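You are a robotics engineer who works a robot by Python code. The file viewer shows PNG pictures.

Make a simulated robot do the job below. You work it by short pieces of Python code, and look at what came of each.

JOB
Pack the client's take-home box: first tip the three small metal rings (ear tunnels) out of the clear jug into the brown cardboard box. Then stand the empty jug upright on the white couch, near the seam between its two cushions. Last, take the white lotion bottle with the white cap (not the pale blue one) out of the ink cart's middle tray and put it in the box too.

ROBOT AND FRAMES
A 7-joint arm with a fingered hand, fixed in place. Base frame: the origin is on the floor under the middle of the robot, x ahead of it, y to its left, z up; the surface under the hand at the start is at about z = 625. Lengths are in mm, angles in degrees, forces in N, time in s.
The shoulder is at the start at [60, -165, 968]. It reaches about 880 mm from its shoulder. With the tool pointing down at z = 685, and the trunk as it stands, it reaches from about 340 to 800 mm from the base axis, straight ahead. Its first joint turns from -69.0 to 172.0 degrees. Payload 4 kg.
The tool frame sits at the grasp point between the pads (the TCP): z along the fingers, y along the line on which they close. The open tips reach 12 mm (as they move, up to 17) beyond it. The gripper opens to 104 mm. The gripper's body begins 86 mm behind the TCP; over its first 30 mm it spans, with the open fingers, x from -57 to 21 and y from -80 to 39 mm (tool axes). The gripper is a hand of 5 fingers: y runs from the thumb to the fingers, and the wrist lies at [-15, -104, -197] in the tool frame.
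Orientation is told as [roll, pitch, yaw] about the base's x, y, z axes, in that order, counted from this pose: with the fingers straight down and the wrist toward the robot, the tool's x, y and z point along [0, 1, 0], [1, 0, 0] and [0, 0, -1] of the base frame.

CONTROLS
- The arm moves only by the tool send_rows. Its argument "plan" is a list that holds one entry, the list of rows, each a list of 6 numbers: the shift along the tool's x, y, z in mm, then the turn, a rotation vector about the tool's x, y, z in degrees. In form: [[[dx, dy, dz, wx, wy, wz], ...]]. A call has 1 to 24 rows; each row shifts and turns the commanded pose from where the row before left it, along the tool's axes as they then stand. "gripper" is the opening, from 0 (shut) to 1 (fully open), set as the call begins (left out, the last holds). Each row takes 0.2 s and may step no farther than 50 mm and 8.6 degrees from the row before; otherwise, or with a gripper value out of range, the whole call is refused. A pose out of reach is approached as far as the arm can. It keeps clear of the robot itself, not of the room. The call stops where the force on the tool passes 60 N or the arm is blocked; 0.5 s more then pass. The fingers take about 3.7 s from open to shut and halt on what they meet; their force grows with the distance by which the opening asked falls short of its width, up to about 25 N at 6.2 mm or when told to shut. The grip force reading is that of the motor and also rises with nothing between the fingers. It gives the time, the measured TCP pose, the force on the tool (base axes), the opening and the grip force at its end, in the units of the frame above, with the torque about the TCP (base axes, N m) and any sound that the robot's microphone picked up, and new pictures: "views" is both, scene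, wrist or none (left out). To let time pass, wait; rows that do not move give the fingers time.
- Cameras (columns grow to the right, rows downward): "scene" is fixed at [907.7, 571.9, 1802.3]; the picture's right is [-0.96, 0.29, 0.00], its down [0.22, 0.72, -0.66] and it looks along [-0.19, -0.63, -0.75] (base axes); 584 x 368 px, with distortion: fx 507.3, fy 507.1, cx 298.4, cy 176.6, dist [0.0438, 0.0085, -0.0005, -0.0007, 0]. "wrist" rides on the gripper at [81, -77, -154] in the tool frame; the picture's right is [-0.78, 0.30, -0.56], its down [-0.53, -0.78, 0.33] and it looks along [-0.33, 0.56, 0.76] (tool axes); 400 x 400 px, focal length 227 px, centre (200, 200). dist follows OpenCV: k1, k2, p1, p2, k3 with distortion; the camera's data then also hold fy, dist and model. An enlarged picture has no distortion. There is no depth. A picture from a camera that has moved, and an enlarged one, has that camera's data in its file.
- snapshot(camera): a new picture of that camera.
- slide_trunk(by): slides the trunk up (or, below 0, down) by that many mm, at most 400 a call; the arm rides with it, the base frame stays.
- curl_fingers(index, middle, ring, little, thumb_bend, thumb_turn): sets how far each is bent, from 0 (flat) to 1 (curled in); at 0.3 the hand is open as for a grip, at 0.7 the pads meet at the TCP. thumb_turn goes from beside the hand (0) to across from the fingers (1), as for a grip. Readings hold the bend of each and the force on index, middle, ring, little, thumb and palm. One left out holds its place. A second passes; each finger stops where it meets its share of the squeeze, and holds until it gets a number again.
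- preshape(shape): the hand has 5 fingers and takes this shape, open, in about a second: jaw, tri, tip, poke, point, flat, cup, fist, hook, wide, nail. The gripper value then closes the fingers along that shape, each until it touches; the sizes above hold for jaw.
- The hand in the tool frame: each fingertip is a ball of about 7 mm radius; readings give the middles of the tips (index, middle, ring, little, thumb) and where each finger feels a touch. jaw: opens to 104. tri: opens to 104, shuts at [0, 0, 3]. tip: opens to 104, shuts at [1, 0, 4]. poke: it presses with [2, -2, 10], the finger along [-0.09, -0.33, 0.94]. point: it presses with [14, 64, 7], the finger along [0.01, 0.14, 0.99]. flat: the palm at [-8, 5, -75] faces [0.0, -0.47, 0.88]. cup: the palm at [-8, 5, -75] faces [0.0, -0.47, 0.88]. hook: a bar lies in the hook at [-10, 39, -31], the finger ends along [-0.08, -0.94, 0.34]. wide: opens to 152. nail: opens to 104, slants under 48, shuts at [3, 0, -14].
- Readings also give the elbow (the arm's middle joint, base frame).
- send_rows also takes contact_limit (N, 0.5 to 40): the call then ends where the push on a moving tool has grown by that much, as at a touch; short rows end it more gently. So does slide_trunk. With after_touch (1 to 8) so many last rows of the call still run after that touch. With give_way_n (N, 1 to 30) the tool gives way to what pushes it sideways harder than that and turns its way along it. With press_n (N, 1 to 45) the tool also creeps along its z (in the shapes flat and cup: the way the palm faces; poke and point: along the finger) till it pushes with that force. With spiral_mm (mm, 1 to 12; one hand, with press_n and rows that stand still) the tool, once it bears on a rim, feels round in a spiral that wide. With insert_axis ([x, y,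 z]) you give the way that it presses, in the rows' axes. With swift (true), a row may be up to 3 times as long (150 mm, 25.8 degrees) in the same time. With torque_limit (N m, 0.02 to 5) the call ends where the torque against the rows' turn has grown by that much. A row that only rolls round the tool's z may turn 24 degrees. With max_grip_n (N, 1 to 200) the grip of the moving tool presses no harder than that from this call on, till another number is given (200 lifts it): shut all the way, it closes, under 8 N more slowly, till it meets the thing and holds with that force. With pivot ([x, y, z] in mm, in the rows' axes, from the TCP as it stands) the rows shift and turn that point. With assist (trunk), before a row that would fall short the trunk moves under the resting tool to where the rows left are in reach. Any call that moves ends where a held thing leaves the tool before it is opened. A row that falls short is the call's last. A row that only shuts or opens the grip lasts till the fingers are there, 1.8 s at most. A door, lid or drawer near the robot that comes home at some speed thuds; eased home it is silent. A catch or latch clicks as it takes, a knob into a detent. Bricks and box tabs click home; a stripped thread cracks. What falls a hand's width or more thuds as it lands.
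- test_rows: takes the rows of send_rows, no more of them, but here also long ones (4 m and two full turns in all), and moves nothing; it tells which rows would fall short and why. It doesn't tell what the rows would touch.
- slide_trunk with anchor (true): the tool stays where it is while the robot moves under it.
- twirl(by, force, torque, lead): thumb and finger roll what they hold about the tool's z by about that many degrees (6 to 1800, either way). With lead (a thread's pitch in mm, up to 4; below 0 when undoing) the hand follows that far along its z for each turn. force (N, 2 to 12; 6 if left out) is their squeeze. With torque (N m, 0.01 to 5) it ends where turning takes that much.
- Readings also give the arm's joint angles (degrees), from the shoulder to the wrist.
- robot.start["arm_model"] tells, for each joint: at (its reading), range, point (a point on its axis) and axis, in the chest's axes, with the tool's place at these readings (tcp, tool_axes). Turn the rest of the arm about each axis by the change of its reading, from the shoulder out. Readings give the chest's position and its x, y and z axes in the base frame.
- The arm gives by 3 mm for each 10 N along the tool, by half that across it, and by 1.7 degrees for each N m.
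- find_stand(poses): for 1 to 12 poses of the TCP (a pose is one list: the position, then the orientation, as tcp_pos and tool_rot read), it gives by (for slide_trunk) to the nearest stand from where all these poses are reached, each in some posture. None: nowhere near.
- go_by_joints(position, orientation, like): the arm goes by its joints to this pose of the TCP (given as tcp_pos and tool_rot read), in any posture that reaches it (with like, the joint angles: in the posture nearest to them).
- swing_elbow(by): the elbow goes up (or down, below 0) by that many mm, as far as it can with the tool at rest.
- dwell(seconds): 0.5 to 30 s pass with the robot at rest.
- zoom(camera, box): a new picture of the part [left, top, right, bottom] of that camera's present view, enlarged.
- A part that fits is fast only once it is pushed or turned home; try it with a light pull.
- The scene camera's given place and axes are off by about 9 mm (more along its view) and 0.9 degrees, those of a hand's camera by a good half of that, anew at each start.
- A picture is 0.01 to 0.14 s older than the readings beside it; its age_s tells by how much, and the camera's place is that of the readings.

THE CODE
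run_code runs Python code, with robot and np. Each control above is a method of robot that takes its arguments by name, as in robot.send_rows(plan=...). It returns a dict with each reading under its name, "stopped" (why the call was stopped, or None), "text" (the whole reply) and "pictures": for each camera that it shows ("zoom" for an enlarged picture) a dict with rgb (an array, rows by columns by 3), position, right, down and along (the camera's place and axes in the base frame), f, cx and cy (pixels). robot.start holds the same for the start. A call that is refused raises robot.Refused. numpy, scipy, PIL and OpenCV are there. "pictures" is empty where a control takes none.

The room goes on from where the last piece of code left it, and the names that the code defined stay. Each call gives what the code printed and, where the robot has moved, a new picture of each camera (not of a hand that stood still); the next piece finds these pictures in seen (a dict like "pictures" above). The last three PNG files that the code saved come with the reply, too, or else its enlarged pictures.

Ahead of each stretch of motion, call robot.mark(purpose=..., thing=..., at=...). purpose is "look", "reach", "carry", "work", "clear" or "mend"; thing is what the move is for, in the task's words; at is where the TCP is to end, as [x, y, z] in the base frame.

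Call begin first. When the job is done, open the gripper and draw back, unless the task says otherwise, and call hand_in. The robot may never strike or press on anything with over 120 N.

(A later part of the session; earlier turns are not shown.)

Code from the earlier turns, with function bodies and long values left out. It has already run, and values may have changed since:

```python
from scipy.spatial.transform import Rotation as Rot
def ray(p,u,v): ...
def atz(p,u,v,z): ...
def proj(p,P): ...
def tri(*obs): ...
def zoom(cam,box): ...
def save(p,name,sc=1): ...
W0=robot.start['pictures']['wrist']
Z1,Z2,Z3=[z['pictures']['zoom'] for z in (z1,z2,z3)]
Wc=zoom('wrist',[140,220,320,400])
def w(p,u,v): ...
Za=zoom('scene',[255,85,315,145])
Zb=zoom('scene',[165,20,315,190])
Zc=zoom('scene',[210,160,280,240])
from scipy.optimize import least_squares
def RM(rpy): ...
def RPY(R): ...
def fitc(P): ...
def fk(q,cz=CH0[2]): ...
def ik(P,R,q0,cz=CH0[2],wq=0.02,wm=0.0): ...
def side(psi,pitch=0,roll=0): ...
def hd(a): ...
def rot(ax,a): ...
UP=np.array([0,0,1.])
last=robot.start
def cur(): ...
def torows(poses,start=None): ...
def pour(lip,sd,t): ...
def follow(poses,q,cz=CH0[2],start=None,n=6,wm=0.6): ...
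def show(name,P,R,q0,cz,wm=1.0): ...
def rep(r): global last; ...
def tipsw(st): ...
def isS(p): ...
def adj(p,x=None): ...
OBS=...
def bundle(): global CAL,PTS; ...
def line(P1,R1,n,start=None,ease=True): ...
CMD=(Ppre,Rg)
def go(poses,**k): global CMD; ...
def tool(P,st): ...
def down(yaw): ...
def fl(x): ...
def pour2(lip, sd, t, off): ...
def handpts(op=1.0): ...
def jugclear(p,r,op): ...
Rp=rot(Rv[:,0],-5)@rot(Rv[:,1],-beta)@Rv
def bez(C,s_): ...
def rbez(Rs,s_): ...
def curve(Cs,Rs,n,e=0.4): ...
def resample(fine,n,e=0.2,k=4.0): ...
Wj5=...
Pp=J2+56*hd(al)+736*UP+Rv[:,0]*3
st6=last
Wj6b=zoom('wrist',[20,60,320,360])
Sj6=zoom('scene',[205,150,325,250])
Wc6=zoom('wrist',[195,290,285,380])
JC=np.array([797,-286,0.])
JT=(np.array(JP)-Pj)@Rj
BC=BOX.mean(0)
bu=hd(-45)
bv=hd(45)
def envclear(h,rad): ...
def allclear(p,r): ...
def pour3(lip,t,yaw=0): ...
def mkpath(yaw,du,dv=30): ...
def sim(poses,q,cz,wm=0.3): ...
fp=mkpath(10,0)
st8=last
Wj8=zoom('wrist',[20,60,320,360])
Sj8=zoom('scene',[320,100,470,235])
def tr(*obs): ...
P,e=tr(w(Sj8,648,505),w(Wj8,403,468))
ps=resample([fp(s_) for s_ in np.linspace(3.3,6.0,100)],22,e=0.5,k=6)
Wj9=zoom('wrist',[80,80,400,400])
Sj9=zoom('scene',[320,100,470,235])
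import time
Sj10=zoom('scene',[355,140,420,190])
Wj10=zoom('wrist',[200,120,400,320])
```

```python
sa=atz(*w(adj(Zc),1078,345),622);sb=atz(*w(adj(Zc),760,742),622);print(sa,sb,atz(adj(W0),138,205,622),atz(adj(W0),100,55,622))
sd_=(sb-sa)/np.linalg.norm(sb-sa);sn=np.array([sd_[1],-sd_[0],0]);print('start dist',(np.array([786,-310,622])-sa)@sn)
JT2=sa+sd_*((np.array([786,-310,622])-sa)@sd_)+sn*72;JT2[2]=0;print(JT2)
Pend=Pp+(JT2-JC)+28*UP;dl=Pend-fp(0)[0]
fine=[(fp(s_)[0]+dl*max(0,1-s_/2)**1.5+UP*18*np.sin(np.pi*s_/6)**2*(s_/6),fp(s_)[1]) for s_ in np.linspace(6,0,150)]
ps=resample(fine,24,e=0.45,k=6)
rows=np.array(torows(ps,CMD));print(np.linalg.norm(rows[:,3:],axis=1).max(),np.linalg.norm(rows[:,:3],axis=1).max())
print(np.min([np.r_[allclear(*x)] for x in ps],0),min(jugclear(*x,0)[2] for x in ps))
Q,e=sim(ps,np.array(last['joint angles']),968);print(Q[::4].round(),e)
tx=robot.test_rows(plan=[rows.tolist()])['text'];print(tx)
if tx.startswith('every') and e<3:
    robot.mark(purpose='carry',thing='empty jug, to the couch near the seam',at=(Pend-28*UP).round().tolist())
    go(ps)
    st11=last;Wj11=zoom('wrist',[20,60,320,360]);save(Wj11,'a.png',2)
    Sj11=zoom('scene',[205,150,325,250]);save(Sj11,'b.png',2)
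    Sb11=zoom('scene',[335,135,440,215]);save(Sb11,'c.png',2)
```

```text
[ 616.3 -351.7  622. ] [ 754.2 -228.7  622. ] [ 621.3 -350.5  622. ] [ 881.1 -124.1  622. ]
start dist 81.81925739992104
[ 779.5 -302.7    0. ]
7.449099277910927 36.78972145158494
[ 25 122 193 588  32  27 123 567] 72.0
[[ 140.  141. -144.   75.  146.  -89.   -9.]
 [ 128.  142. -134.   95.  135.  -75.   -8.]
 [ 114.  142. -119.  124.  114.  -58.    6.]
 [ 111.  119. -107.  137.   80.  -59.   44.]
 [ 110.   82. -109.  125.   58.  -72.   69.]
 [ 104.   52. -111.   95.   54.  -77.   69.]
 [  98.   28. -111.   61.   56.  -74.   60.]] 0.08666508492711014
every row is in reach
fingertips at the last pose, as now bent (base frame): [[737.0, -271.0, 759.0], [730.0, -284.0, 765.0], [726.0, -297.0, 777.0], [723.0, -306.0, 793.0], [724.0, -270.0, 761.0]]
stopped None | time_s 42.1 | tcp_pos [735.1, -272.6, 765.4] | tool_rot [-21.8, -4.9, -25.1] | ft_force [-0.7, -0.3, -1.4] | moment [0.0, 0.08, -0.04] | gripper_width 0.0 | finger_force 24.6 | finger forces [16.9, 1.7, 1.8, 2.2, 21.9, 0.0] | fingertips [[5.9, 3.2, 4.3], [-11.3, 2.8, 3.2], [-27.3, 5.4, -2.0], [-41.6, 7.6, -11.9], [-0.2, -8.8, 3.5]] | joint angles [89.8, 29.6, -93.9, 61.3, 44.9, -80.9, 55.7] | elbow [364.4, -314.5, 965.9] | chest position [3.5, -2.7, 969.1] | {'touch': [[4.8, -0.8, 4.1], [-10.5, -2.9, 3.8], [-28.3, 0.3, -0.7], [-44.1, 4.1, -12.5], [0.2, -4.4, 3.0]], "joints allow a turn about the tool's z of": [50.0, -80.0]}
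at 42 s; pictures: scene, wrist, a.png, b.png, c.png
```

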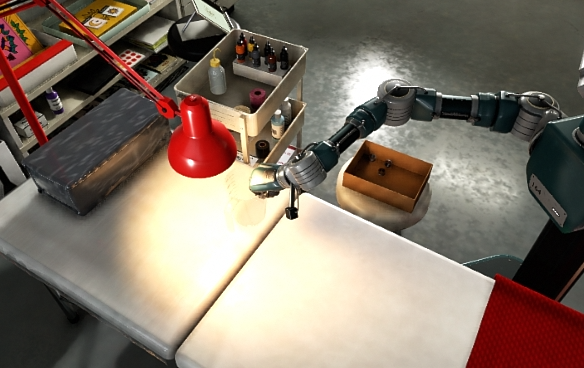

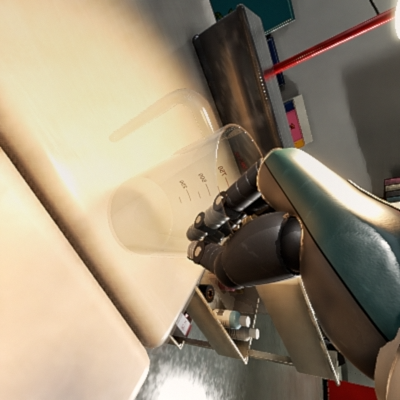

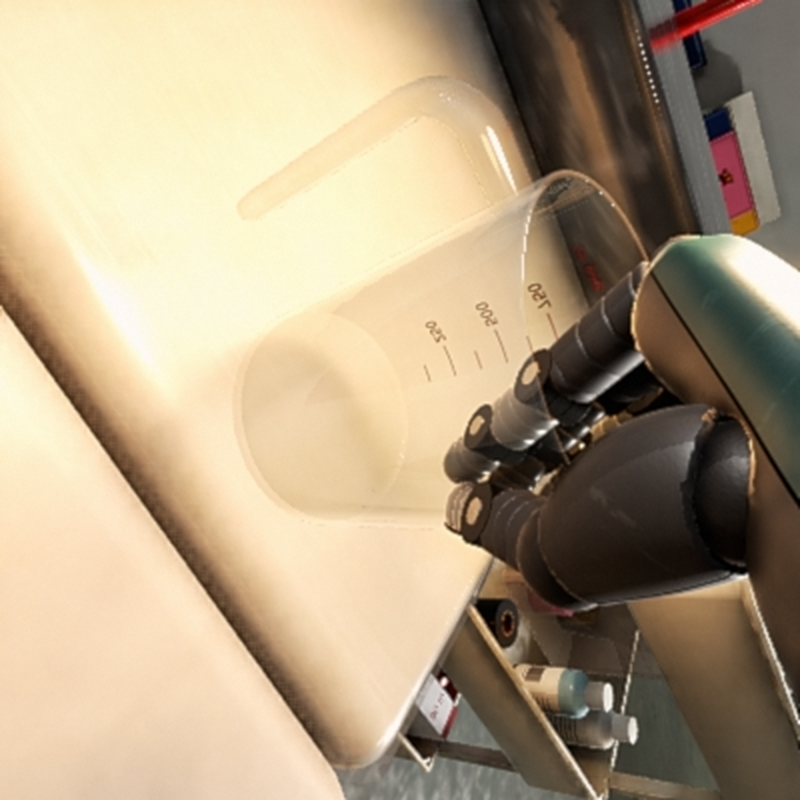

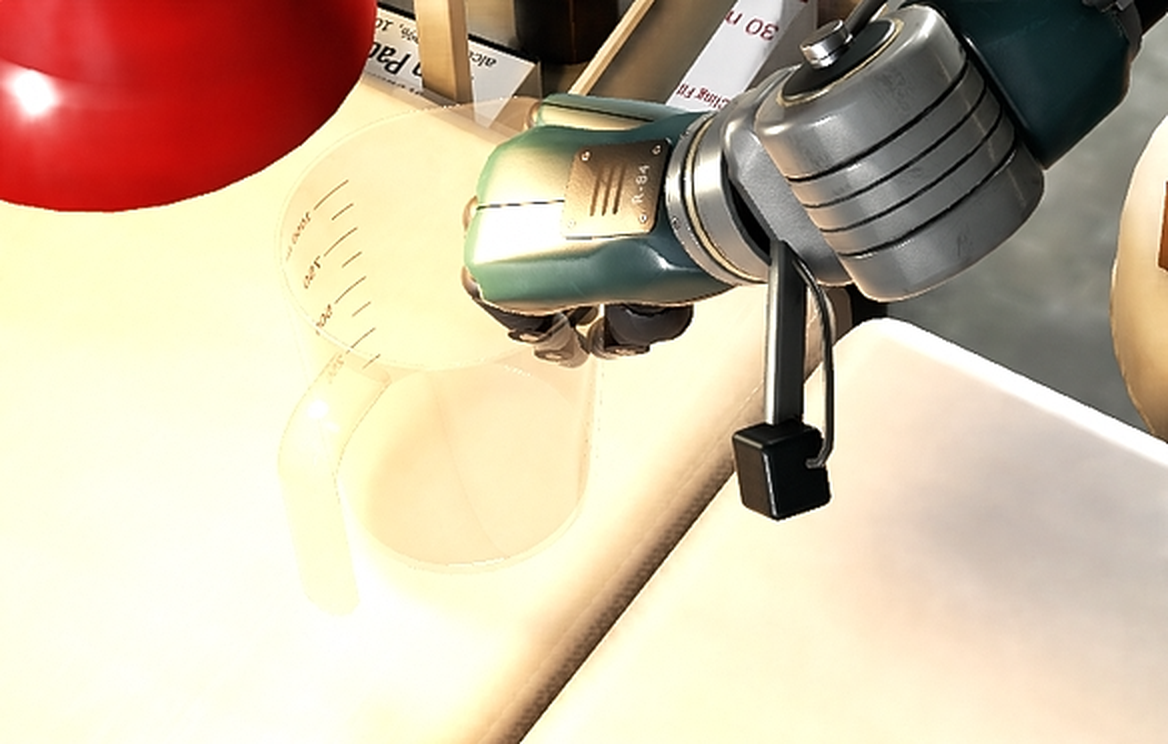

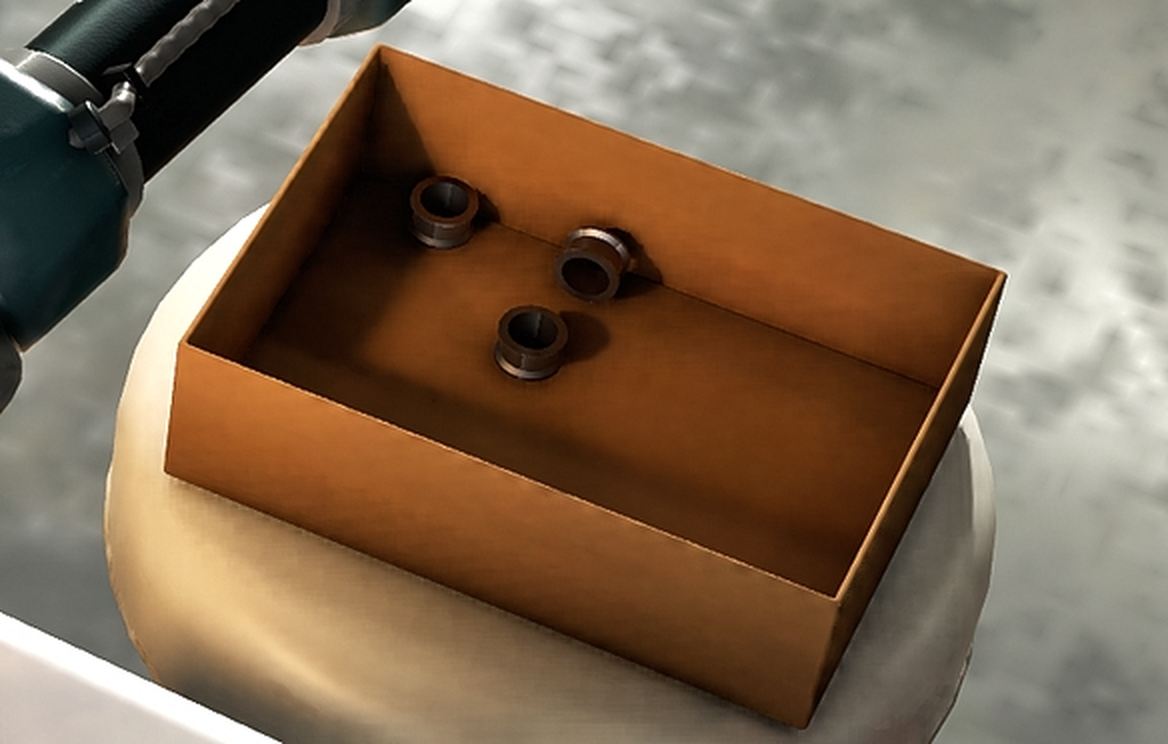

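```python
F=[((225,197),(315,708),(243,210),(331,600)),((413,368),(345,465),(430,382),(380,354)),((493,350),(331,387),(507,362),(366,277)),((439,363),(340,440),(456,375),(375,329))]
A=[];B=[]
for a,b,c,d in F:
    P1,e1=tr(w(Wj6b,*a),w(Sj6,*b));P2,e2=tr(w(Wj11,*c),w(Sj11,*d));print(P1,e1,P2,e2)
    A.append(P1-st6['tcp_pos']);B.append(P2-st11['tcp_pos'])
Rd,rs=Rot.align_vectors(np.array(B),np.array(A));print(Rd.as_rotvec(degrees=True),rs)
ax=Rd.apply(UP);base=Rd.apply(JC+626*UP-st6['tcp_pos'])+st11['tcp_pos'];print(ax.round(3).tolist(),base,(base-sa)@sn)
RINGS=np.array([atz(*w(adj(Sb11),*q),z) for q,z in [((444,199),520),((532,328),520),((592,263),514)]]);print(RINGS,(RINGS-BC)@bu,(RINGS-BC)@bv)
```

```text
[ 854.3 -213.2  656.2] [1.7, 1.7] [ 840.3 -241.6  679.3] [2.3, 2.3]
[ 820.3 -331.3  644.7] [0.2, 0.2] [ 798.2 -357.1  675.9] [0.3, 0.3]
[ 821.1 -332.4  692.6] [0.1, 0.1] [ 799.8 -356.2  723.6] [0.3, 0.3]
[ 820.6 -332.   660.5] [0.3, 0.3] [ 798.8 -355.9  693.2] [0.6, 0.6]
[-3.3  1.7 -3.8] 3.2191702258493837
[0.031, 0.056, 0.998] [ 776.3 -311.1  656.3] 76.16395015288818
[[ 285.4 -537.8  520. ]
 [ 279.2 -466.4  520. ]
 [ 241.3 -495.9  514. ]] [82.8 27.9 22. ] [-69.2 -23.1 -70.7]
at 42 s; pictures: none, as the robot has not moved
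```

```python
Rs_=Rot.from_rotvec([3.2,-1.8,0],degrees=True).as_matrix()@Rp
P1=CMD[0]-22*UP
ps=line(P1,Rs_,5,CMD,ease=False)+[(P1-UP*2.2*k,Rs_) for k in range(1,7)]
go(ps,contact_limit=2.5)
st12=last;Sj12=zoom('scene',[205,150,325,250]);save(Sj12,'b.png',2)
Wc12=zoom('wrist',[190,270,320,400]);save(Wc12,'a.png',2)
```

```text
stopped stopped in row 10: the force on the tool changed by as much as was asked; the commanded pose now lies on the row's line, as far along as the tool got | time_s 44.6 | tcp_pos [733.2, -273.3, 736.3] | tool_rot [-18.5, -5.3, -25.4] | ft_force [-0.7, -0.3, 0.3] | moment [0.01, 0.08, 0.01] | gripper_width 0.0 | finger_force 25.3 | finger forces [17.5, 1.3, 1.2, 3.3, 22.5, 0.0] | fingertips [[5.9, 3.2, 4.3], [-11.5, 1.8, 4.5], [-27.3, 5.4, -2.0], [-42.1, 7.0, -13.1], [0.8, -9.7, 3.2]] | joint angles [86.7, 31.5, -92.9, 63.1, 43.5, -77.5, 59.2] | elbow [362.8, -325.1, 951.9] | chest position [3.3, -2.4, 969.1] | {'touch': [[6.6, -0.9, 3.5], [-9.4, -3.3, 3.4], [-27.6, -0.8, -1.1], [-43.8, 4.3, -11.0], [-0.8, -4.8, 3.5]], "joints allow a turn about the tool's z of": [50.0, -80.0], 'stopped in row 10': "the force on the tool changed by as much as was asked; the commanded pose now lies on the row's line, as far along as the tool got"}
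at 45 s; pictures: scene, wrist, b.png, a.png
```

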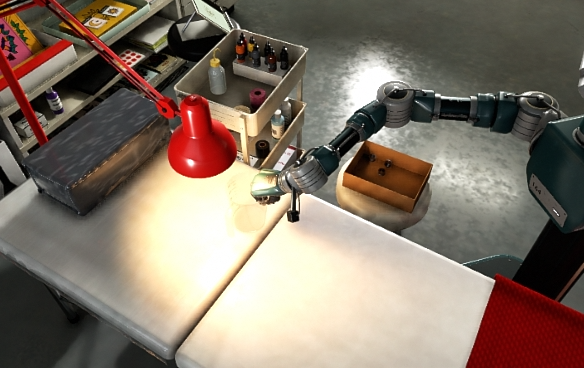

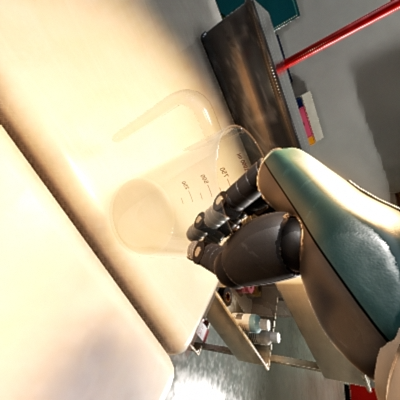

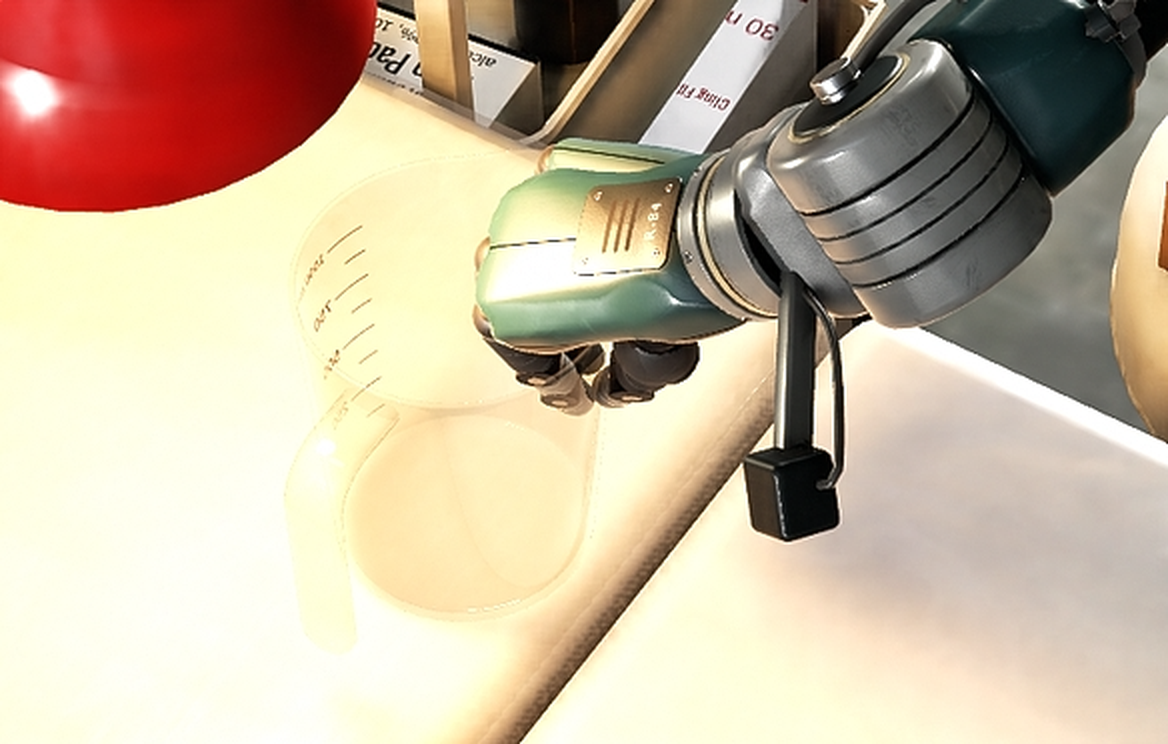

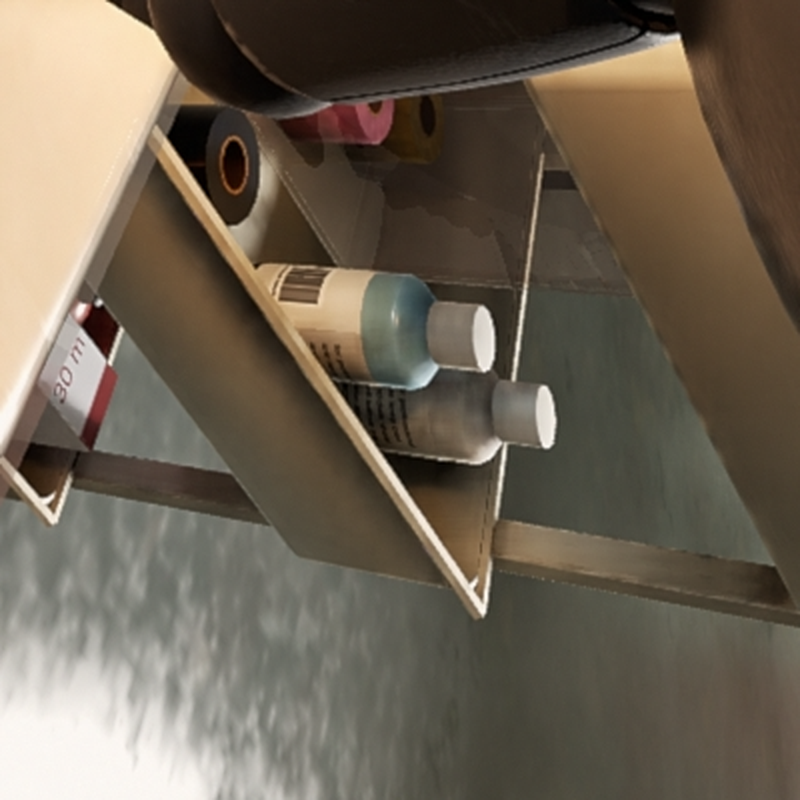

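```python
OBS['wcap']=[w(Za,584,172),w(Wc,659,583),w(Wj5,632,644),w(Wc6,636,434),w(Wc12,546,416)]
OBS['bcap']=[w(Za,494,333),w(Wc,595,459),w(Wc6,558,327),w(Wc12,483,338)]
OBS['midc']=[w(Za,855,231),w(Wc,582,748),w(Wj5,597,739),w(Wc6,534,708),w(Wc12,481,616)]
OBS['lowc'].append(w(Wc12,53,524))
OBS['boxt'].append(w(Wj9,527,72));OBS['box4']=[w(Sj8,695,547),w(Wj8,448,590),w(Wj9,326,500)]
OBS['tape']=[(Z2,241,212),w(Wc6,223,77),w(Wc12,234,165)]
bundle()
mc=PTS['midc'];zr=mc[2]
E=np.array([atz(*w(adj(p),u,v),zr) for p,u,v in [(Wc6,150,72),(Wc12,160,130),(Wc,443,395),(Wc,350,185),(Za,505,735),(Zb,680,640)]]);print(E)
cu=np.linalg.svd(np.r_[E,[mc]]-np.r_[E,[mc]].mean(0))[2][0];cu*=np.sign(cu[0]);cn=np.cross(UP,cu);print('cart heading',np.degrees(np.arctan2(cu[1],cu[0])))
def cart(P): P=np.array(P);return np.stack([(P-mc)@cu,(P-mc)@cn,P[...,2]],-1).round(1)
def onplane(p,u,v,P0,n):
    o,d=ray(adj(p),u/2,v/2);return o+d*((P0-o)@n)/(d@n)
print('white',cart(PTS['wcap']),'blue',cart(PTS['bcap']),'tape',cart(PTS['tape']))
for n,ob in [('top underside',(Wc12,527,85)),('top underside',(Wc12,798,600)),('top underside',(Wc,798,715)),('top underside',(Wc,625,320)),('top underside',(Za,500,290)),('top rim',(Za,400,150)),('top rim corner',(Zb,882,124)),('mid underside',(Wc6,281,614)),('mid underside',(Wc12,298,553)),('mid underside',(Wc,462,682)),('mid underside',(Za,700,640))]:
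    print(n,cart(onplane(*ob,mc-4*cn,cn)))
wc=PTS['wcap']
for p,pts in [(Wc6,[(636,390),(636,478),(575,385),(575,468),(530,497),(420,480)]),(Wc,[(659,555),(659,611),(620,550),(625,600),(590,520),(600,618)]),(Za,[(505,290),(659,262),(585,254)])]:
    n=wc-adj(p)['position'];n[2]=0;n/=np.linalg.norm(n);t=np.cross(UP,n)
    print([(round(float((onplane(p,*q,wc,n)-wc)@t),1),round(float(onplane(p,*q,wc,n)[2]),1)) for q in pts])
```

```text
cal [4.97, 0.37, -18.56, 0.19, 0.18, -0.53, -1.08, 1.1, 5.87, -0.57, 0.17, 0.27] cost 14.00959693784975
ringA (array([ 803.1, -294.2,  644.1]), [0.2, 0.3, 0.3])
ringB (array([ 765.3, -304.8,  643.9]), [0.3, 0.4, 0.7])
ringC (array([ 792.7, -332.8,  643.6]), [0.4, 0.8, 0.5])
spout (array([ 767.9, -380.2,  770.6]), [0.2, 0.5, 0.3])
hend (array([ 810.8, -221.2,  658. ]), [0.7, 0.5, 1.1])
wcap (array([ 512.3, -877.8,  562.8]), [1.1, 0.4, 2.4, 0.5, 1.1])
bcap (array([ 558.1, -812.4,  563.3]), [0.5, 1.2, 0.5, 1.0])
midc (array([ 423. , -877.8,  518.5]), [0.2, 1.4, 2.6, 1.2, 2.0])
lowc (array([ 424.5, -877.1,  259.4]), [3.3, 0.3, 3.0])
boxt (array([ 426.6, -454.6,  567.6]), [0.1, 0.6, 0.5])
boxb (array([ 427. , -454.4,  498.7]), [0.1, 0.1])
rA2 (array([ 829.8, -271.7,  646.3]), [0.4, 0.4])
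rB2 (array([ 795.5, -266.2,  645. ]), [0.8, 0.7, 0.5])
rC2 (array([ 807.9, -304. ,  645.3]), [0.3, 0.3])
box4 (array([ 251.5, -280.1,  570.1]), [0.1, 1.1, 1.2])
tape (array([ 635.8, -751.9,  473.5]), [0.3, 0.7, 0.9])
[[ 653.6 -630.4  518.7]
 [ 662.5 -619.3  518.7]
 [ 564.4 -730.6  518.7]
 [ 651.  -628.   518.7]
 [ 588.3 -690.   518.7]
 [ 672.3 -600.8  518.7]]
cart heading 47.61794253712718
white [ 59.9 -66.2 562.8] blue [139.1 -56.  563.3] tape [236.  -72.4 473.4]
top underside [375.9  -4.  673.5]
top underside [ 60.5  -4.  674.2]
top underside [ 59.   -4.  674.1]
top underside [247.8  -4.  673.3]
top underside [229.8  -4.  669.7]
top rim [282.7  -4.  758. ]
top rim corner [ -7.3  -4.  765.5]
mid underside [ 14.6  -4.  424.9]
mid underside [ 12.   -4.  423.6]
mid underside [ 11.6  -4.  426.6]
mid underside [102.5  -4.  426.7]
[(13.2, 563.4), (-13.3, 563.2), (12.0, 541.3), (-13.4, 541.5), (-24.5, 525.2), (-25.4, 483.5)]
[(14.1, 563.5), (-13.7, 563.0), (12.9, 535.5), (-12.2, 539.3), (26.2, 512.2), (-24.4, 521.0)]
[(24.2, 515.6), (-24.1, 526.3), (-1.1, 529.9)]
at 45 s; pictures: none, as the robot has not moved
```

```python
for n,ob in [('post',(Wc6,560,572)),('post',(Wc6,552,640)),('post',(Wc6,798,625)),('post',(Wc6,798,692)),('post',(Wc12,497,520)),('post',(Wc12,492,562)),('post',(Za,730,100)),('post',(Za,798,100)),('post',(Wc,798,750)),('post',(Wc,798,797)),('post',(Wc,625,697)),('post',(Wc,600,733))]:
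    print(n,cart(onplane(*ob,mc,cu)))
print('end rim',[cart(atz(*w(adj(p),u,v),zr)) for p,u,v in [(Wc6,648,10),(Wc6,575,470),(Wc,720,555),(Za,612,150),(Wc12,540,160)]])
print('clear box',[cart(atz(*w(adj(p),u,v),427)) for p,u,v in [(Wc6,358,220),(Wc6,245,10),(Wc12,335,255),(Wc12,250,120)]])
Tn=np.array(st8['tcp_pos']);Rn=RM(st8['tool_rot'])
for n,q,x in [('idxPIP',(645,248),16),('idxDIP',(665,290),15),('midPIP',(611,268),-2),('midDIP',(645,307),-2),('thumbIP',(708,274),9),('knuckle',(585,185),-10)]:
    print(n,tool(onplane(Sj8,*q,Tn+Rn[:,0]*x,Rn[:,0]),st8))
Sc=zoom('scene',[440,90,584,330]);save(Sc,'a.png',2)
save(Wj8,'b.png',1)
```

```text
post [  0.  -43.5 520.3]
post [ -0.  -20.9 521.4]
post [ -0.  -41.8 604.6]
post [ -0.  -21.5 606.3]
post [  0.  -41.8 520.3]
post [  0.  -22.3 520.6]
post [  0.  -44.  555.4]
post [  0.  -20.5 563.8]
post [  0.  -44.4 629.8]
post [  0.  -18.3 640.9]
post [  0.  -42.9 523.3]
post [  0.  -14.1 523.8]
end rim [array([   0.6, -282. ,  518.7]), array([ -2.3, -80.7, 518.7]), array([   0.1, -176. ,  518.7]), array([ -1.7, -86.5, 518.7]), array([   3.1, -248.8,  518.7])]
clear box [array([  38.4, -145.5,  427. ]), array([ 166.5, -150.3,  427. ]), array([  52.2, -145.9,  427. ]), array([ 170.9, -147. ,  427. ])]
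idxPIP [ 16.   15.  -34.6]
idxDIP [ 15.    7.9 -10. ]
midPIP [ -2.   32.4 -28.5]
midDIP [-2.  17.5 -4.1]
thumbIP [  9.  -17.7 -15.8]
knuckle [-10.   37.9 -78. ]
at 45 s; pictures: a.png, b.png
```

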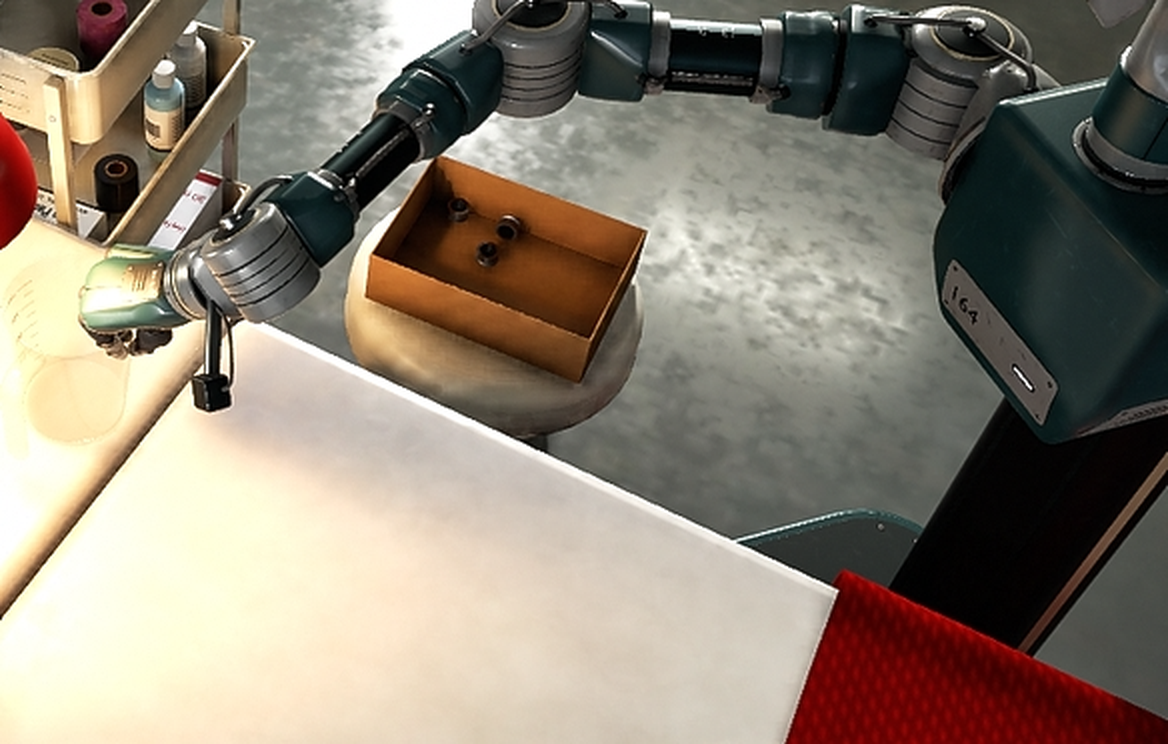

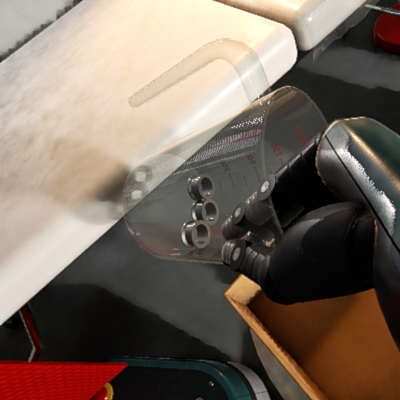

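```python
for x in (80,100,120,140):
    print(x,[onplane(Sc,*q,np.array([x,0,0.]),np.array([1,0,0.])).round() for q in [(938,295),(1042,428),(1055,443)]])
ce=[atz(*w(adj(Sc),*q),620) for q in [(270,322),(835,590),(845,572),(1160,716)]];print(ce,[round(c@hd(42.5)) for c in ce])
def handpts2(wd):
    # spheres of the hand at opening wd (mm)
    o=wd/104;pts=[];names=[]
    def seg(nm,a,b,r,n=5):
        for s_ in np.linspace(0,1,n): pts.append([*(np.array(a)*(1-s_)+np.array(b)*s_),r]);names.append(nm)
    ty=7+52*o
    for nm,x0,x1,mcp,pip,tz,r in (('idx',8,6,(24,-81),(19+33*o,-34-8*o),4,9),('mid',-11,-11,(29,-79),(33+29*o,-29-12*o),4,9.5),('ring',-29,-28,(25,-82),(32+28*o,-32-13*o),0,9),('lit',-47,-43,(17,-88),(27+24*o,-45-14*o),-12-7*o,8.5)):
        p=[(x0+x1)/2,*pip];seg(nm,[x0,*mcp],p,r+.5);dip=[x1,(pip[0]+ty)/2+3,(pip[1]+2*tz)/3];seg(nm,p,dip,r,3);seg(nm,dip,[x1,ty,tz],7.5,2)
    seg('th',[0,-28,-96],[0,-25-15*o,-55],16);seg('th',[0,-25-15*o,-55],[0,-8-52*o,3],10)
    for x in (6,-15,-41): seg('palm',[x,18+(x-6)*.2,-88+(x-6)*.2],[x*.8-3,-40,-120],17)
    seg('fl',[-15,-50,-125],[-15,-75,-158],34,3);seg('wr',[-15,-104,-197],[-15,-104,-197],50,1);seg('cam',[85,-84,-163],[85,-84,-163],25,1)
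    return np.array(pts),names
def boxd(c,lo,hi): return np.linalg.norm(np.maximum(np.maximum(np.array(lo)-c,c-np.array(hi)),0),axis=1)
def cyld(c,ctr,r,z1): return np.hypot(np.maximum(np.linalg.norm(c[:,:2]-ctr[:2],axis=1)-r,0),np.maximum(c[:,2]-z1,0))
def cartd(h):
    c=cart(h);b=cart(PTS['bcap'])
    return {'rim':boxd(c,[0,-7,425],[420,0,zr+1]),'end':boxd(c,[-2,-300,425],[7,0,zr+1]),'post':boxd(c,[-15,-45,0],[1,-19,770]),'top':boxd(c,[0,-300,zr+154],[420,-2,770]),'blue':np.minimum(cyld(c,b,25,b[2]-30),cyld(c,b,14,b[2])),'clearbox':boxd(c,[20,-290,425],[260,-140,560])}
def cartclear(p,r,wd):
    H,nm=handpts2(wd);D=cartd(H[:,:3]@r.T+p)
    return {k:(round(float((v-H[:,3]).min()),1),nm[(v-H[:,3]).argmin()]) for k,v in D.items()}
psi0=np.degrees(np.arctan2(-cn[1],-cn[0]))
for dl_ in (0,8,15):
    for ph in (22,26,30):
        R=side(psi0+dl_,ph,-4);P=wc+UP*(-10)-R[:,2]*2
        print(dl_,ph,{k:v for k,v in cartclear(P,R,44).items() if v[0]<40},'wrist',(P+R@[-15,-104,-197]).round(),round(np.linalg.norm((P+R@[-15,-104,-197])[:2]-[62,-165])),R[2,1].round(2))
print(robot.find_stand(poses=[[*(wc-10*UP),*RPY(side(psi0+5,27,-4))]])['text'])
```

```text
80 [array([ 80., -71., 816.]), array([ 80.,  71., 815.]), array([ 80.,  87., 816.])]
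100 [array([100., -56., 840.]), array([100.,  83., 840.]), array([100.,  99., 841.])]
120 [array([120., -40., 864.]), array([120.,  96., 864.]), array([120., 111., 865.])]
140 [array([140., -24., 888.]), array([140., 108., 888.]), array([140., 123., 889.])]
[array([ 572.1, -354.1,  620. ]), array([196.2,  67.9, 620. ]), array([178.4,  54.7, 620. ]), array([  3.6, 245.6, 620. ])] [183, 191, 168, 169]
0 22 {'rim': (3.2, 'lit'), 'end': (6.9, 'lit'), 'post': (3.0, 'mid'), 'top': (34.2, 'cam'), 'blue': (20.6, 'th')} wrist [ 439. -672.  607.] 632 0.06
0 26 {'rim': (6.1, 'lit'), 'end': (8.4, 'lit'), 'post': (3.0, 'mid'), 'top': (24.5, 'cam'), 'blue': (20.6, 'th')} wrist [ 442. -675.  620.] 636 0.06
0 30 {'rim': (9.6, 'lit'), 'end': (10.3, 'lit'), 'post': (3.0, 'mid'), 'top': (14.2, 'cam'), 'blue': (20.6, 'th')} wrist [ 446. -678.  633.] 641 0.06
8 22 {'rim': (4.7, 'lit'), 'end': (2.1, 'lit'), 'post': (-2.3, 'ring'), 'blue': (20.3, 'th')} wrist [ 411. -684.  607.] 626 0.06
8 26 {'rim': (8.8, 'lit'), 'end': (4.1, 'lit'), 'post': (-2.4, 'ring'), 'top': (35.9, 'cam'), 'blue': (20.3, 'th')} wrist [ 415. -687.  620.] 630 0.06
8 30 {'rim': (11.5, 'lit'), 'end': (6.5, 'lit'), 'post': (-2.4, 'ring'), 'top': (25.7, 'cam'), 'blue': (20.3, 'th')} wrist [ 419. -690.  633.] 634 0.06
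15 22 {'rim': (6.4, 'lit'), 'end': (-0.6, 'lit'), 'post': (-6.7, 'ring'), 'blue': (20.6, 'th')} wrist [ 388. -698.  607.] 625 0.06
15 26 {'rim': (10.2, 'lit'), 'end': (1.8, 'lit'), 'post': (-6.8, 'ring'), 'blue': (20.6, 'th')} wrist [ 392. -700.  620.] 629 0.06
15 30 {'rim': (14.5, 'lit'), 'end': (4.6, 'lit'), 'post': (-6.9, 'ring'), 'top': (33.9, 'cam'), 'blue': (20.7, 'th')} wrist [ 397. -702.  633.] 633 0.06
by: None
at 45 s; pictures: scene, wrist
```

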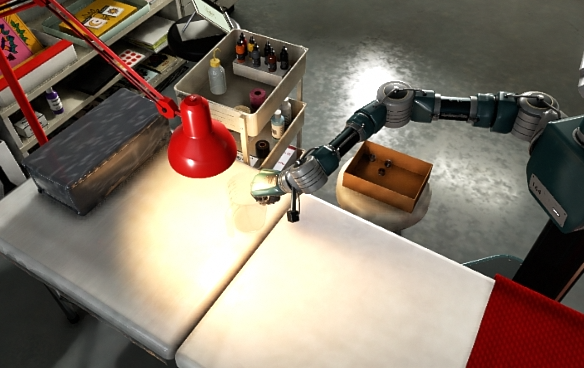

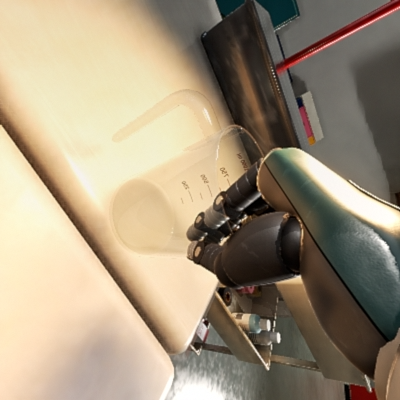

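```python
for dl_,ph,back in [(0,26,0),(0,26,15),(0,26,30),(0,26,60),(0,26,120),(0,15,0),(15,15,0),(15,0,0),(-5,24,0)]:
    R=side(psi0+dl_,ph,-4);P=wc-10*UP+cn*back
    r=robot.find_stand(poses=[[float(v) for v in [*P,*RPY(R)]]]);print(dl_,ph,back,round(np.linalg.norm((P+R@[-15,-104,-197])[:2]-[62,-165])),r['text'])
R=side(psi0,26,-4);P=wc-10*UP
for cz in (760,700,650): show(str(cz),P,R,[30,50,-20,30,100,-20,40],cz)
print(robot.test_rows(plan=[torows([(P,R)],CMD)])['text'])
```

```text
0 26 0 638 by: None
0 26 15 623 by: -300.0
0 26 30 608 by: -300.0
0 26 60 579 by: -300.0
0 26 120 520 by: -300.0
0 15 0 629 by: None
15 15 0 622 by: -400.0
15 0 0 621 by: -400.0
-5 24 0 642 by: None
760 [ 512. -878.  553.] q [ 70.  52. -77.   2.  18. -29. 154.] err 6.3 elbow [ 271. -422.  686.] wrist [ 448. -680.  618.]
700 [ 512. -878.  553.] q [ 78.  53. -76.   2.  19. -32. 143.] err 16.1 elbow [ 275. -426.  659.] wrist [ 456. -687.  619.]
650 [ 512. -878.  553.] q [ 85.  54. -75.   2.  20. -34. 135.] err 20.1 elbow [ 277. -427.  638.] wrist [ 459. -691.  621.]
would fall short: row 1 (row 1: joint 7 at its end (1 is at the shoulder); short by 102.0 mm and 18.0 degrees; the last pose is in reach with the trunk moved by -200.0 mm; with assist the robot looks for a place from which the rows are in reach)
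fingertips at the last pose, as now bent (base frame): [[516.0, -883.0, 554.0], [510.0, -879.0, 539.0], [498.0, -873.0, 527.0], [484.0, -864.0, 519.0], [521.0, -872.0, 548.0]]
at 45 s; pictures: scene, wrist
```

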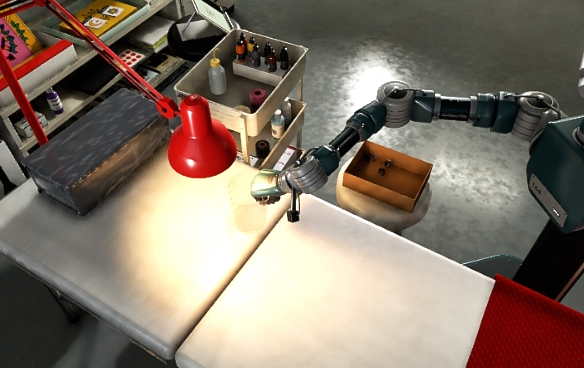

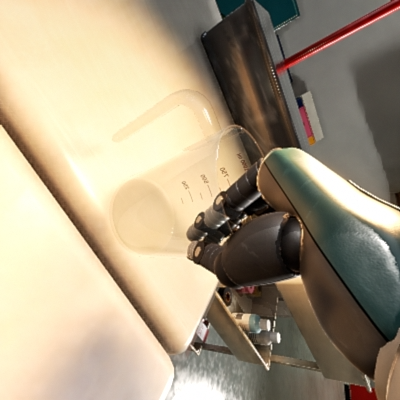

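```python
from scipy.optimize import minimize
def cartf(P): P=np.array(P);return np.stack([(P-mc)@cu,(P-mc)@cn,P[...,2]],-1)
cart=cartf
def uncart(u,n,z): P=mc+cu*u+cn*n;P[2]=z;return P
def armpts(q,cz):
    pts=fk(q,cz)[2];A=[]
    for a,b in ((pts[1],pts[3]),(pts[3],pts[5])):
        for s_ in np.linspace(0,1,11): A.append([*(a+(b-a)*s_),55 if s_ in(0,1) else 42])
    return np.array(A)
def armclear(q,cz): A=armpts(q,cz);return envclear(A[:,:3],A[:,3])[:2]
DL,PH,RO=-4,24,-4
Rb=side(psi0+DL,PH,RO);Pb=wc-9*UP-Rb[:,2]*3-Rb[:,1]*2
print(cartclear(Pb,Rb,44),cartclear(Pb,Rb,27))
def botpts(wc):
    return np.array([[wc[0],wc[1],0]+hd(a)*r+UP*z for a in range(0,360,15) for z,r in [(z,24.5) for z in np.arange(427,526,7)]+[(539,13.5),(563,13.5)]])
BP=botpts(wc)
def bottle(p,r,sag=0):
    Rr=Rot.from_matrix(r@Rb.T);return Rot.from_rotvec(Rr.as_rotvec()*(1-sag)).apply(BP-Pb)+p
def pose_e(n,z,ph,du=0): return uncart(cart(Pb)[0]+du,n,z),side(psi0+DL,ph,RO)
def score(p,r):
    hc=cartclear(p,r,27);b=[{k:round(float(v.min()),1) for k,v in cartd(bottle(p,r,sg)).items()} for sg in (0,0.4,1)]
    return {k:v for k,v in hc.items() if v[0]<18},[min(x.items(),key=lambda t:t[1]) for x in b]
print(cart(Pb))
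EX=[(-63,554,24,0),(-61,580,21,3),(-53,605,11,6),(-42,625,1,7),(-25,638,-6,7),(0,643,-8,7),(25,648,-8,7),(50,662,-6,7),(80,680,0,7),(115,695,8,7)]
for e_ in EX: print(e_,score(*pose_e(*e_)))
APP=[pose_e(64,590,PH,12),pose_e(0,578,PH,8)]
for cz in (690,720,750):
    print('cz',cz)
    for p,r in APP+[pose_e(*e_) for e_ in EX]:
        def f(x):
            q=np.r_[x[:4],160,x[4:]];P,R,_=fk(q,cz);return np.r_[P-p,Rot.from_matrix(R@r.T).as_rotvec()*300]
        s_=least_squares(f,[40,70,-40,50,40,0]);q=np.r_[s_.x[:4],160,s_.x[4:]]
        print(cart(p).round(),q.round(),round(np.linalg.norm(s_.fun),1),fk(q,cz)[2][3].round(),armclear(q,cz))
```

```text
{'rim': (4.9, 'lit'), 'end': (12.7, 'lit'), 'post': (7.7, 'mid'), 'top': (23.7, 'cam'), 'blue': (20.1, 'th'), 'clearbox': (62.5, 'th')} {'rim': (4.2, 'lit'), 'end': (18.0, 'lit'), 'post': (12.3, 'mid'), 'top': (23.7, 'cam'), 'blue': (27.2, 'th'), 'clearbox': (62.8, 'th')}
[ 62.1 -63.5 554.9]
(-63, 554, 24, 0) ({'rim': (3.2, 'lit'), 'end': (17.7, 'lit'), 'post': (12.3, 'mid')}, [('end', 28.4), ('end', 28.4), ('end', 28.4)])
(-61, 580, 21, 3) ({'post': (15.3, 'mid')}, [('blue', 27.7), ('blue', 27.6), ('blue', 27.4)])
(-53, 605, 11, 6) ({}, [('blue', 26.6), ('blue', 25.2), ('blue', 23.8)])
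(-42, 625, 1, 7) ({}, [('clearbox', 23.2), ('blue', 25.2), ('rim', 13.2)])
(-25, 638, -6, 7) ({}, [('top', 19.5), ('top', 22.0), ('rim', 0.0)])
(0, 643, -8, 7) ({'top': (14.3, 'idx')}, [('top', 14.2), ('rim', 12.2), ('rim', 0.0)])
(25, 648, -8, 7) ({}, [('rim', 19.0), ('rim', 1.4), ('rim', 0.4)])
(50, 662, -6, 7) ({}, [('rim', 21.3), ('rim', 22.4), ('rim', 27.0)])
(80, 680, 0, 7) ({}, [('top', 44.9), ('rim', 48.5), ('top', 59.3)])
(115, 695, 8, 7) ({}, [('top', 79.3), ('top', 84.6), ('top', 90.2)])
cz 690
[ 74.  64. 590.] [ 15.  50.  31.  85. 160.  74. -60.] 0.0 [ 129. -432.  490.] [-39, 205]
[ 70.  -0. 578.] [ 28.  55.  16.  65. 160.  65. -53.] 0.0 [ 165. -447.  531.] [-52, 205]
[ 62. -63. 554.] [ 53.  58. -12.  34. 160.  50. -41.] 0.0 [ 219. -450.  594.] [-12, 205]
[ 65. -61. 580.] [ 51.  59. -12.  39. 160.  52. -40.] 0.0 [ 211. -454.  593.] [-19, 205]
[ 68. -53. 605.] [ 45.  64. -19.  46. 160.  54. -23.] 0.0 [ 183. -468.  594.] [-28, 205]
[ 69. -42. 625.] [ 45.  70. -35.  51. 160.  57.  -3.] 0.0 [ 161. -481.  612.] [-2, 205]
[ 69. -25. 638.] [ 46.  75. -47.  56. 160.  62.  11.] 0.0 [ 144. -489.  629.] [0, 205]
[ 69.   0. 643.] [ 33.  79. -37.  64. 160.  67.  13.] 0.0 [ 117. -496.  632.] [-1, 205]
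[ 69.  25. 648.] [ 10.  80. -13.  73. 160.  70.  11.] 0.0 [  91. -499.  631.] [-1, 205]
[ 69.  50. 662.] [-12.  77.  15.  82. 160.  72.   2.] 0.0 [  64. -498.  617.] [8, 205]
[ 69.  80. 680.] [-12.  67.  32.  91. 160.  72. -22.] 0.0 [  52. -482.  565.] [10, 205]
[ 69. 115. 695.] [  3.  54.  39. 100. 160.  75. -51.] 0.0 [  85. -448.  503.] [-20, 205]
cz 720
[ 74.  64. 590.] [ 10.  50.  30.  84. 160.  72. -55.] 0.0 [ 116. -431.  514.] [-40, 214]
[ 70.  -0. 578.] [ 24.  55.  15.  64. 160.  63. -48.] 0.0 [ 156. -447.  555.] [-46, 214]
[ 62. -63. 554.] [ 52.  57. -16.  31. 160.  48. -36.] 0.0 [ 221. -448.  619.] [7, 214]
[ 65. -61. 580.] [ 50.  59. -15.  36. 160.  50. -35.] 0.0 [ 210. -453.  617.] [0, 214]
[ 68. -53. 605.] [ 44.  64. -23.  44. 160.  53. -17.] 0.0 [ 183. -466.  619.] [-3, 214]
[ 69. -42. 625.] [ 45.  69. -41.  48. 160.  57.   3.] 0.0 [ 164. -479.  638.] [11, 214]
[ 69. -25. 638.] [ 47.  74. -53.  53. 160.  62.  16.] 0.0 [ 149. -487.  654.] [9, 214]
[ 69.   0. 643.] [ 36.  78. -45.  62. 160.  67.  18.] 0.0 [ 123. -494.  658.] [6, 214]
[ 69.  25. 648.] [ 15.  80. -23.  71. 160.  71.  16.] 0.0 [  95. -498.  659.] [6, 214]
[ 69.  50. 662.] [-12.  78.   9.  80. 160.  73.   8.] 0.0 [  66. -498.  651.] [15, 214]
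[ 69.  80. 680.] [-17.  68.  30.  91. 160.  73. -14.] 0.0 [  42. -485.  604.] [28, 214]
[ 69. 115. 695.] [ -4.  55.  39. 100. 160.  75. -44.] 0.0 [  62. -450.  534.] [0, 214]
cz 750
[ 74.  64. 590.] [  7.  50.  28.  83. 160.  70. -50.] 0.0 [ 103. -431.  542.] [-31, 226]
[ 70.  -0. 578.] [ 22.  55.  13.  62. 160.  62. -43.] 0.0 [ 149. -447.  581.] [-36, 226]
[ 62. -63. 554.] [ 53.  56. -22.  25. 160.  45. -30.] 0.0 [ 227. -443.  648.] [21, 226]
[ 65. -61. 580.] [ 49.  58. -19.  33. 160.  48. -29.] 0.0 [ 212. -450.  643.] [25, 226]
[ 68. -53. 605.] [ 44.  63. -29.  41. 160.  51. -11.] 0.0 [ 185. -464.  646.] [22, 226]
[ 69. -42. 625.] [ 46.  68. -47.  45. 160.  56.   9.] 0.0 [ 170. -475.  663.] [21, 226]
[ 69. -25. 638.] [ 48.  72. -58.  50. 160.  62.  21.] 0.0 [ 157. -483.  677.] [18, 226]
[ 69.   0. 643.] [ 39.  76. -52.  59. 160.  68.  23.] 0.0 [ 130. -491.  682.] [13, 226]
[ 69.  25. 648.] [ 21.  79. -34.  69. 160.  72.  21.] 0.0 [ 102. -497.  686.] [11, 226]
[ 69.  50. 662.] [ -8.  79.  -0.  78. 160.  74.  14.] 0.0 [  70. -498.  682.] [18, 226]
[ 69.  80. 680.] [-22.  70.  27.  89. 160.  74.  -6.] 0.0 [  37. -488.  643.] [36, 226]
[ 69. 115. 695.] [-11.  56.  38. 100. 160.  75. -36.] 0.0 [  41. -454.  570.] [23, 226]
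at 45 s; pictures: none, as the robot has not moved
```

```python
base_t=Rb.T@(np.array([wc[0],wc[1],427])-Pb)
def lay(t,gap=0,ub=-95,vb=35):
    # bottle tilted by t toward the box's far end, lowest edge 'gap' over the floor
    R=rot(np.cross(UP,bu),t)@rot(UP,-45-(psi0+DL))@Rb
    c=BC+bu*(ub-24.5*np.cos(np.radians(t)))+bv*vb;c[2]=502+gap+24.5*np.sin(np.radians(t))
    return c-R@base_t,R
PRE=pose_e(45,592,PH,10)
for cz in (700,730):
  for q0 in ([120,60,-130,80,-150,70,10],[130,50,-140,80,-120,60,20]):
    qpre=show('pre',*PRE,q0,cz,wm=0.05)
    way=[pose_e(0,578,PH,8)]+[pose_e(*e_) for e_ in EX]+[lay(5,90,-20),lay(30,20,-60),lay(45,0,-65),lay(88,0,-65)]
    ps=[];st_=PRE
    for x in way: ps+=line(*x,3,st_,ease=False);st_=x
    Q,e=sim(ps,qpre,cz);print('err',e)
    for q in Q[3::6]: print('   ',q.round(),fk(q,cz)[2][3].round(),armclear(q,cz))
    print('   ',Q[-1].round())
```

```text
pre [ 438. -794.  592.] q [ 120.   91. -128.   80. -164.   73.  -15.] err 0.0 elbow [  75. -505.  694.] wrist [ 383. -586.  652.]
err 85.05460578835643
    [ 114.   81. -131.   65. -157.   64.  -10.] [ 127. -499.  714.] [53, 208]
    [  99.   67. -130.   38. -147.   49.   -7.] [ 207. -472.  710.] [60, 208]
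    [ 108.   68. -147.   48. -164.   57.   26.] [ 196. -476.  726.] [48, 208]
    [ 105.   66. -147.   49. -164.   67.   35.] [ 209. -470.  723.] [40, 208]
    [ 119.   71. -147.   64. -164.   78.   24.] [ 173. -484.  742.] [59, 197]
    [ 151.   87. -147.   86. -164.   89.  -14.] [  89. -504.  718.] [109, 208]
    [  6. 131.   4. 144. -86. 106.  12.] [  55. -420.  926.] [181, 163]
    [-28. 122.   8.  97. -70. 106. -45.] [ 163. -453.  849.] [110, 109]
    [-28. 122.   8.  97. -70. 106. -45.]
pre [ 438. -794.  592.] q [ 122.   91. -130.   80. -164.   73.  -15.] err 0.0 elbow [  75. -505.  694.] wrist [ 383. -586.  652.]
err 85.05460583273394
    [ 115.   81. -133.   65. -157.   63.   -9.] [ 127. -498.  716.] [53, 208]
    [ 100.   67. -132.   38. -146.   48.   -7.] [ 208. -471.  711.] [61, 208]
    [ 108.   68. -147.   48. -164.   57.   26.] [ 196. -476.  726.] [48, 208]
    [ 105.   66. -147.   49. -164.   67.   35.] [ 209. -470.  723.] [40, 208]
    [ 119.   71. -147.   64. -164.   78.   24.] [ 173. -484.  742.] [59, 197]
    [ 151.   87. -147.   86. -164.   89.  -14.] [  89. -504.  718.] [109, 208]
    [  6. 131.   4. 144. -86. 106.  12.] [  55. -420.  926.] [181, 163]
    [-28. 122.   8.  97. -70. 106. -45.] [ 163. -453.  849.] [110, 109]
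    [-28. 122.   8.  97. -70. 106. -45.]
pre [ 438. -794.  592.] q [ 118.   90. -132.   79. -164.   71.   -9.] err 0.0 elbow [  81. -505.  726.] wrist [ 383. -586.  652.]
err 85.68696958216164
    [ 110.   79. -135.   64. -156.   62.   -4.] [ 137. -496.  743.] [61, 218]
    [  94.   65. -132.   35. -145.   46.   -2.] [ 218. -467.  727.] [68, 218]
    [ 102.   67. -147.   47. -164.   57.   31.] [ 203. -474.  744.] [55, 218]
    [ 100.   65. -147.   48. -164.   68.   40.] [ 215. -468.  739.] [43, 218]
    [ 112.   70. -147.   62. -164.   78.   31.] [ 182. -481.  761.] [58, 200]
    [ 144.   86. -147.   85. -164.   89.   -7.] [  93. -503.  747.] [118, 216]
    [ -0. 131.   3. 144. -89. 103.  16.] [  81. -422.  952.] [184, 161]
    [-33. 121.   9.  97. -71. 102. -43.] [ 173. -454.  869.] [110, 109]
    [-33. 121.   9.  97. -71. 102. -43.]
pre [ 438. -794.  592.] q [ 128.   90. -142.   79. -164.   71.   -9.] err 0.0 elbow [  81. -505.  726.] wrist [ 383. -586.  652.]
err 85.6869695826237
    [ 117.   78. -145.   64. -154.   61.   -1.] [ 141. -495.  753.] [64, 218]
    [  97.   64. -140.   35. -141.   45.   -0.] [ 223. -464.  733.] [70, 218]
    [ 102.   67. -147.   47. -164.   57.   31.] [ 203. -474.  744.] [55, 218]
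    [ 100.   65. -147.   48. -164.   68.   40.] [ 215. -468.  739.] [43, 218]
    [ 112.   70. -147.   62. -164.   78.   31.] [ 182. -481.  761.] [58, 200]
    [ 144.   86. -147.   85. -164.   89.   -7.] [  93. -503.  747.] [118, 216]
    [ -0. 131.   3. 144. -89. 103.  16.] [  81. -422.  952.] [184, 161]
    [-33. 121.   9.  97. -71. 102. -43.] [ 173. -454.  869.] [110, 109]
    [-33. 121.   9.  97. -71. 102. -43.]
at 45 s; pictures: none, as the robot has not moved
```

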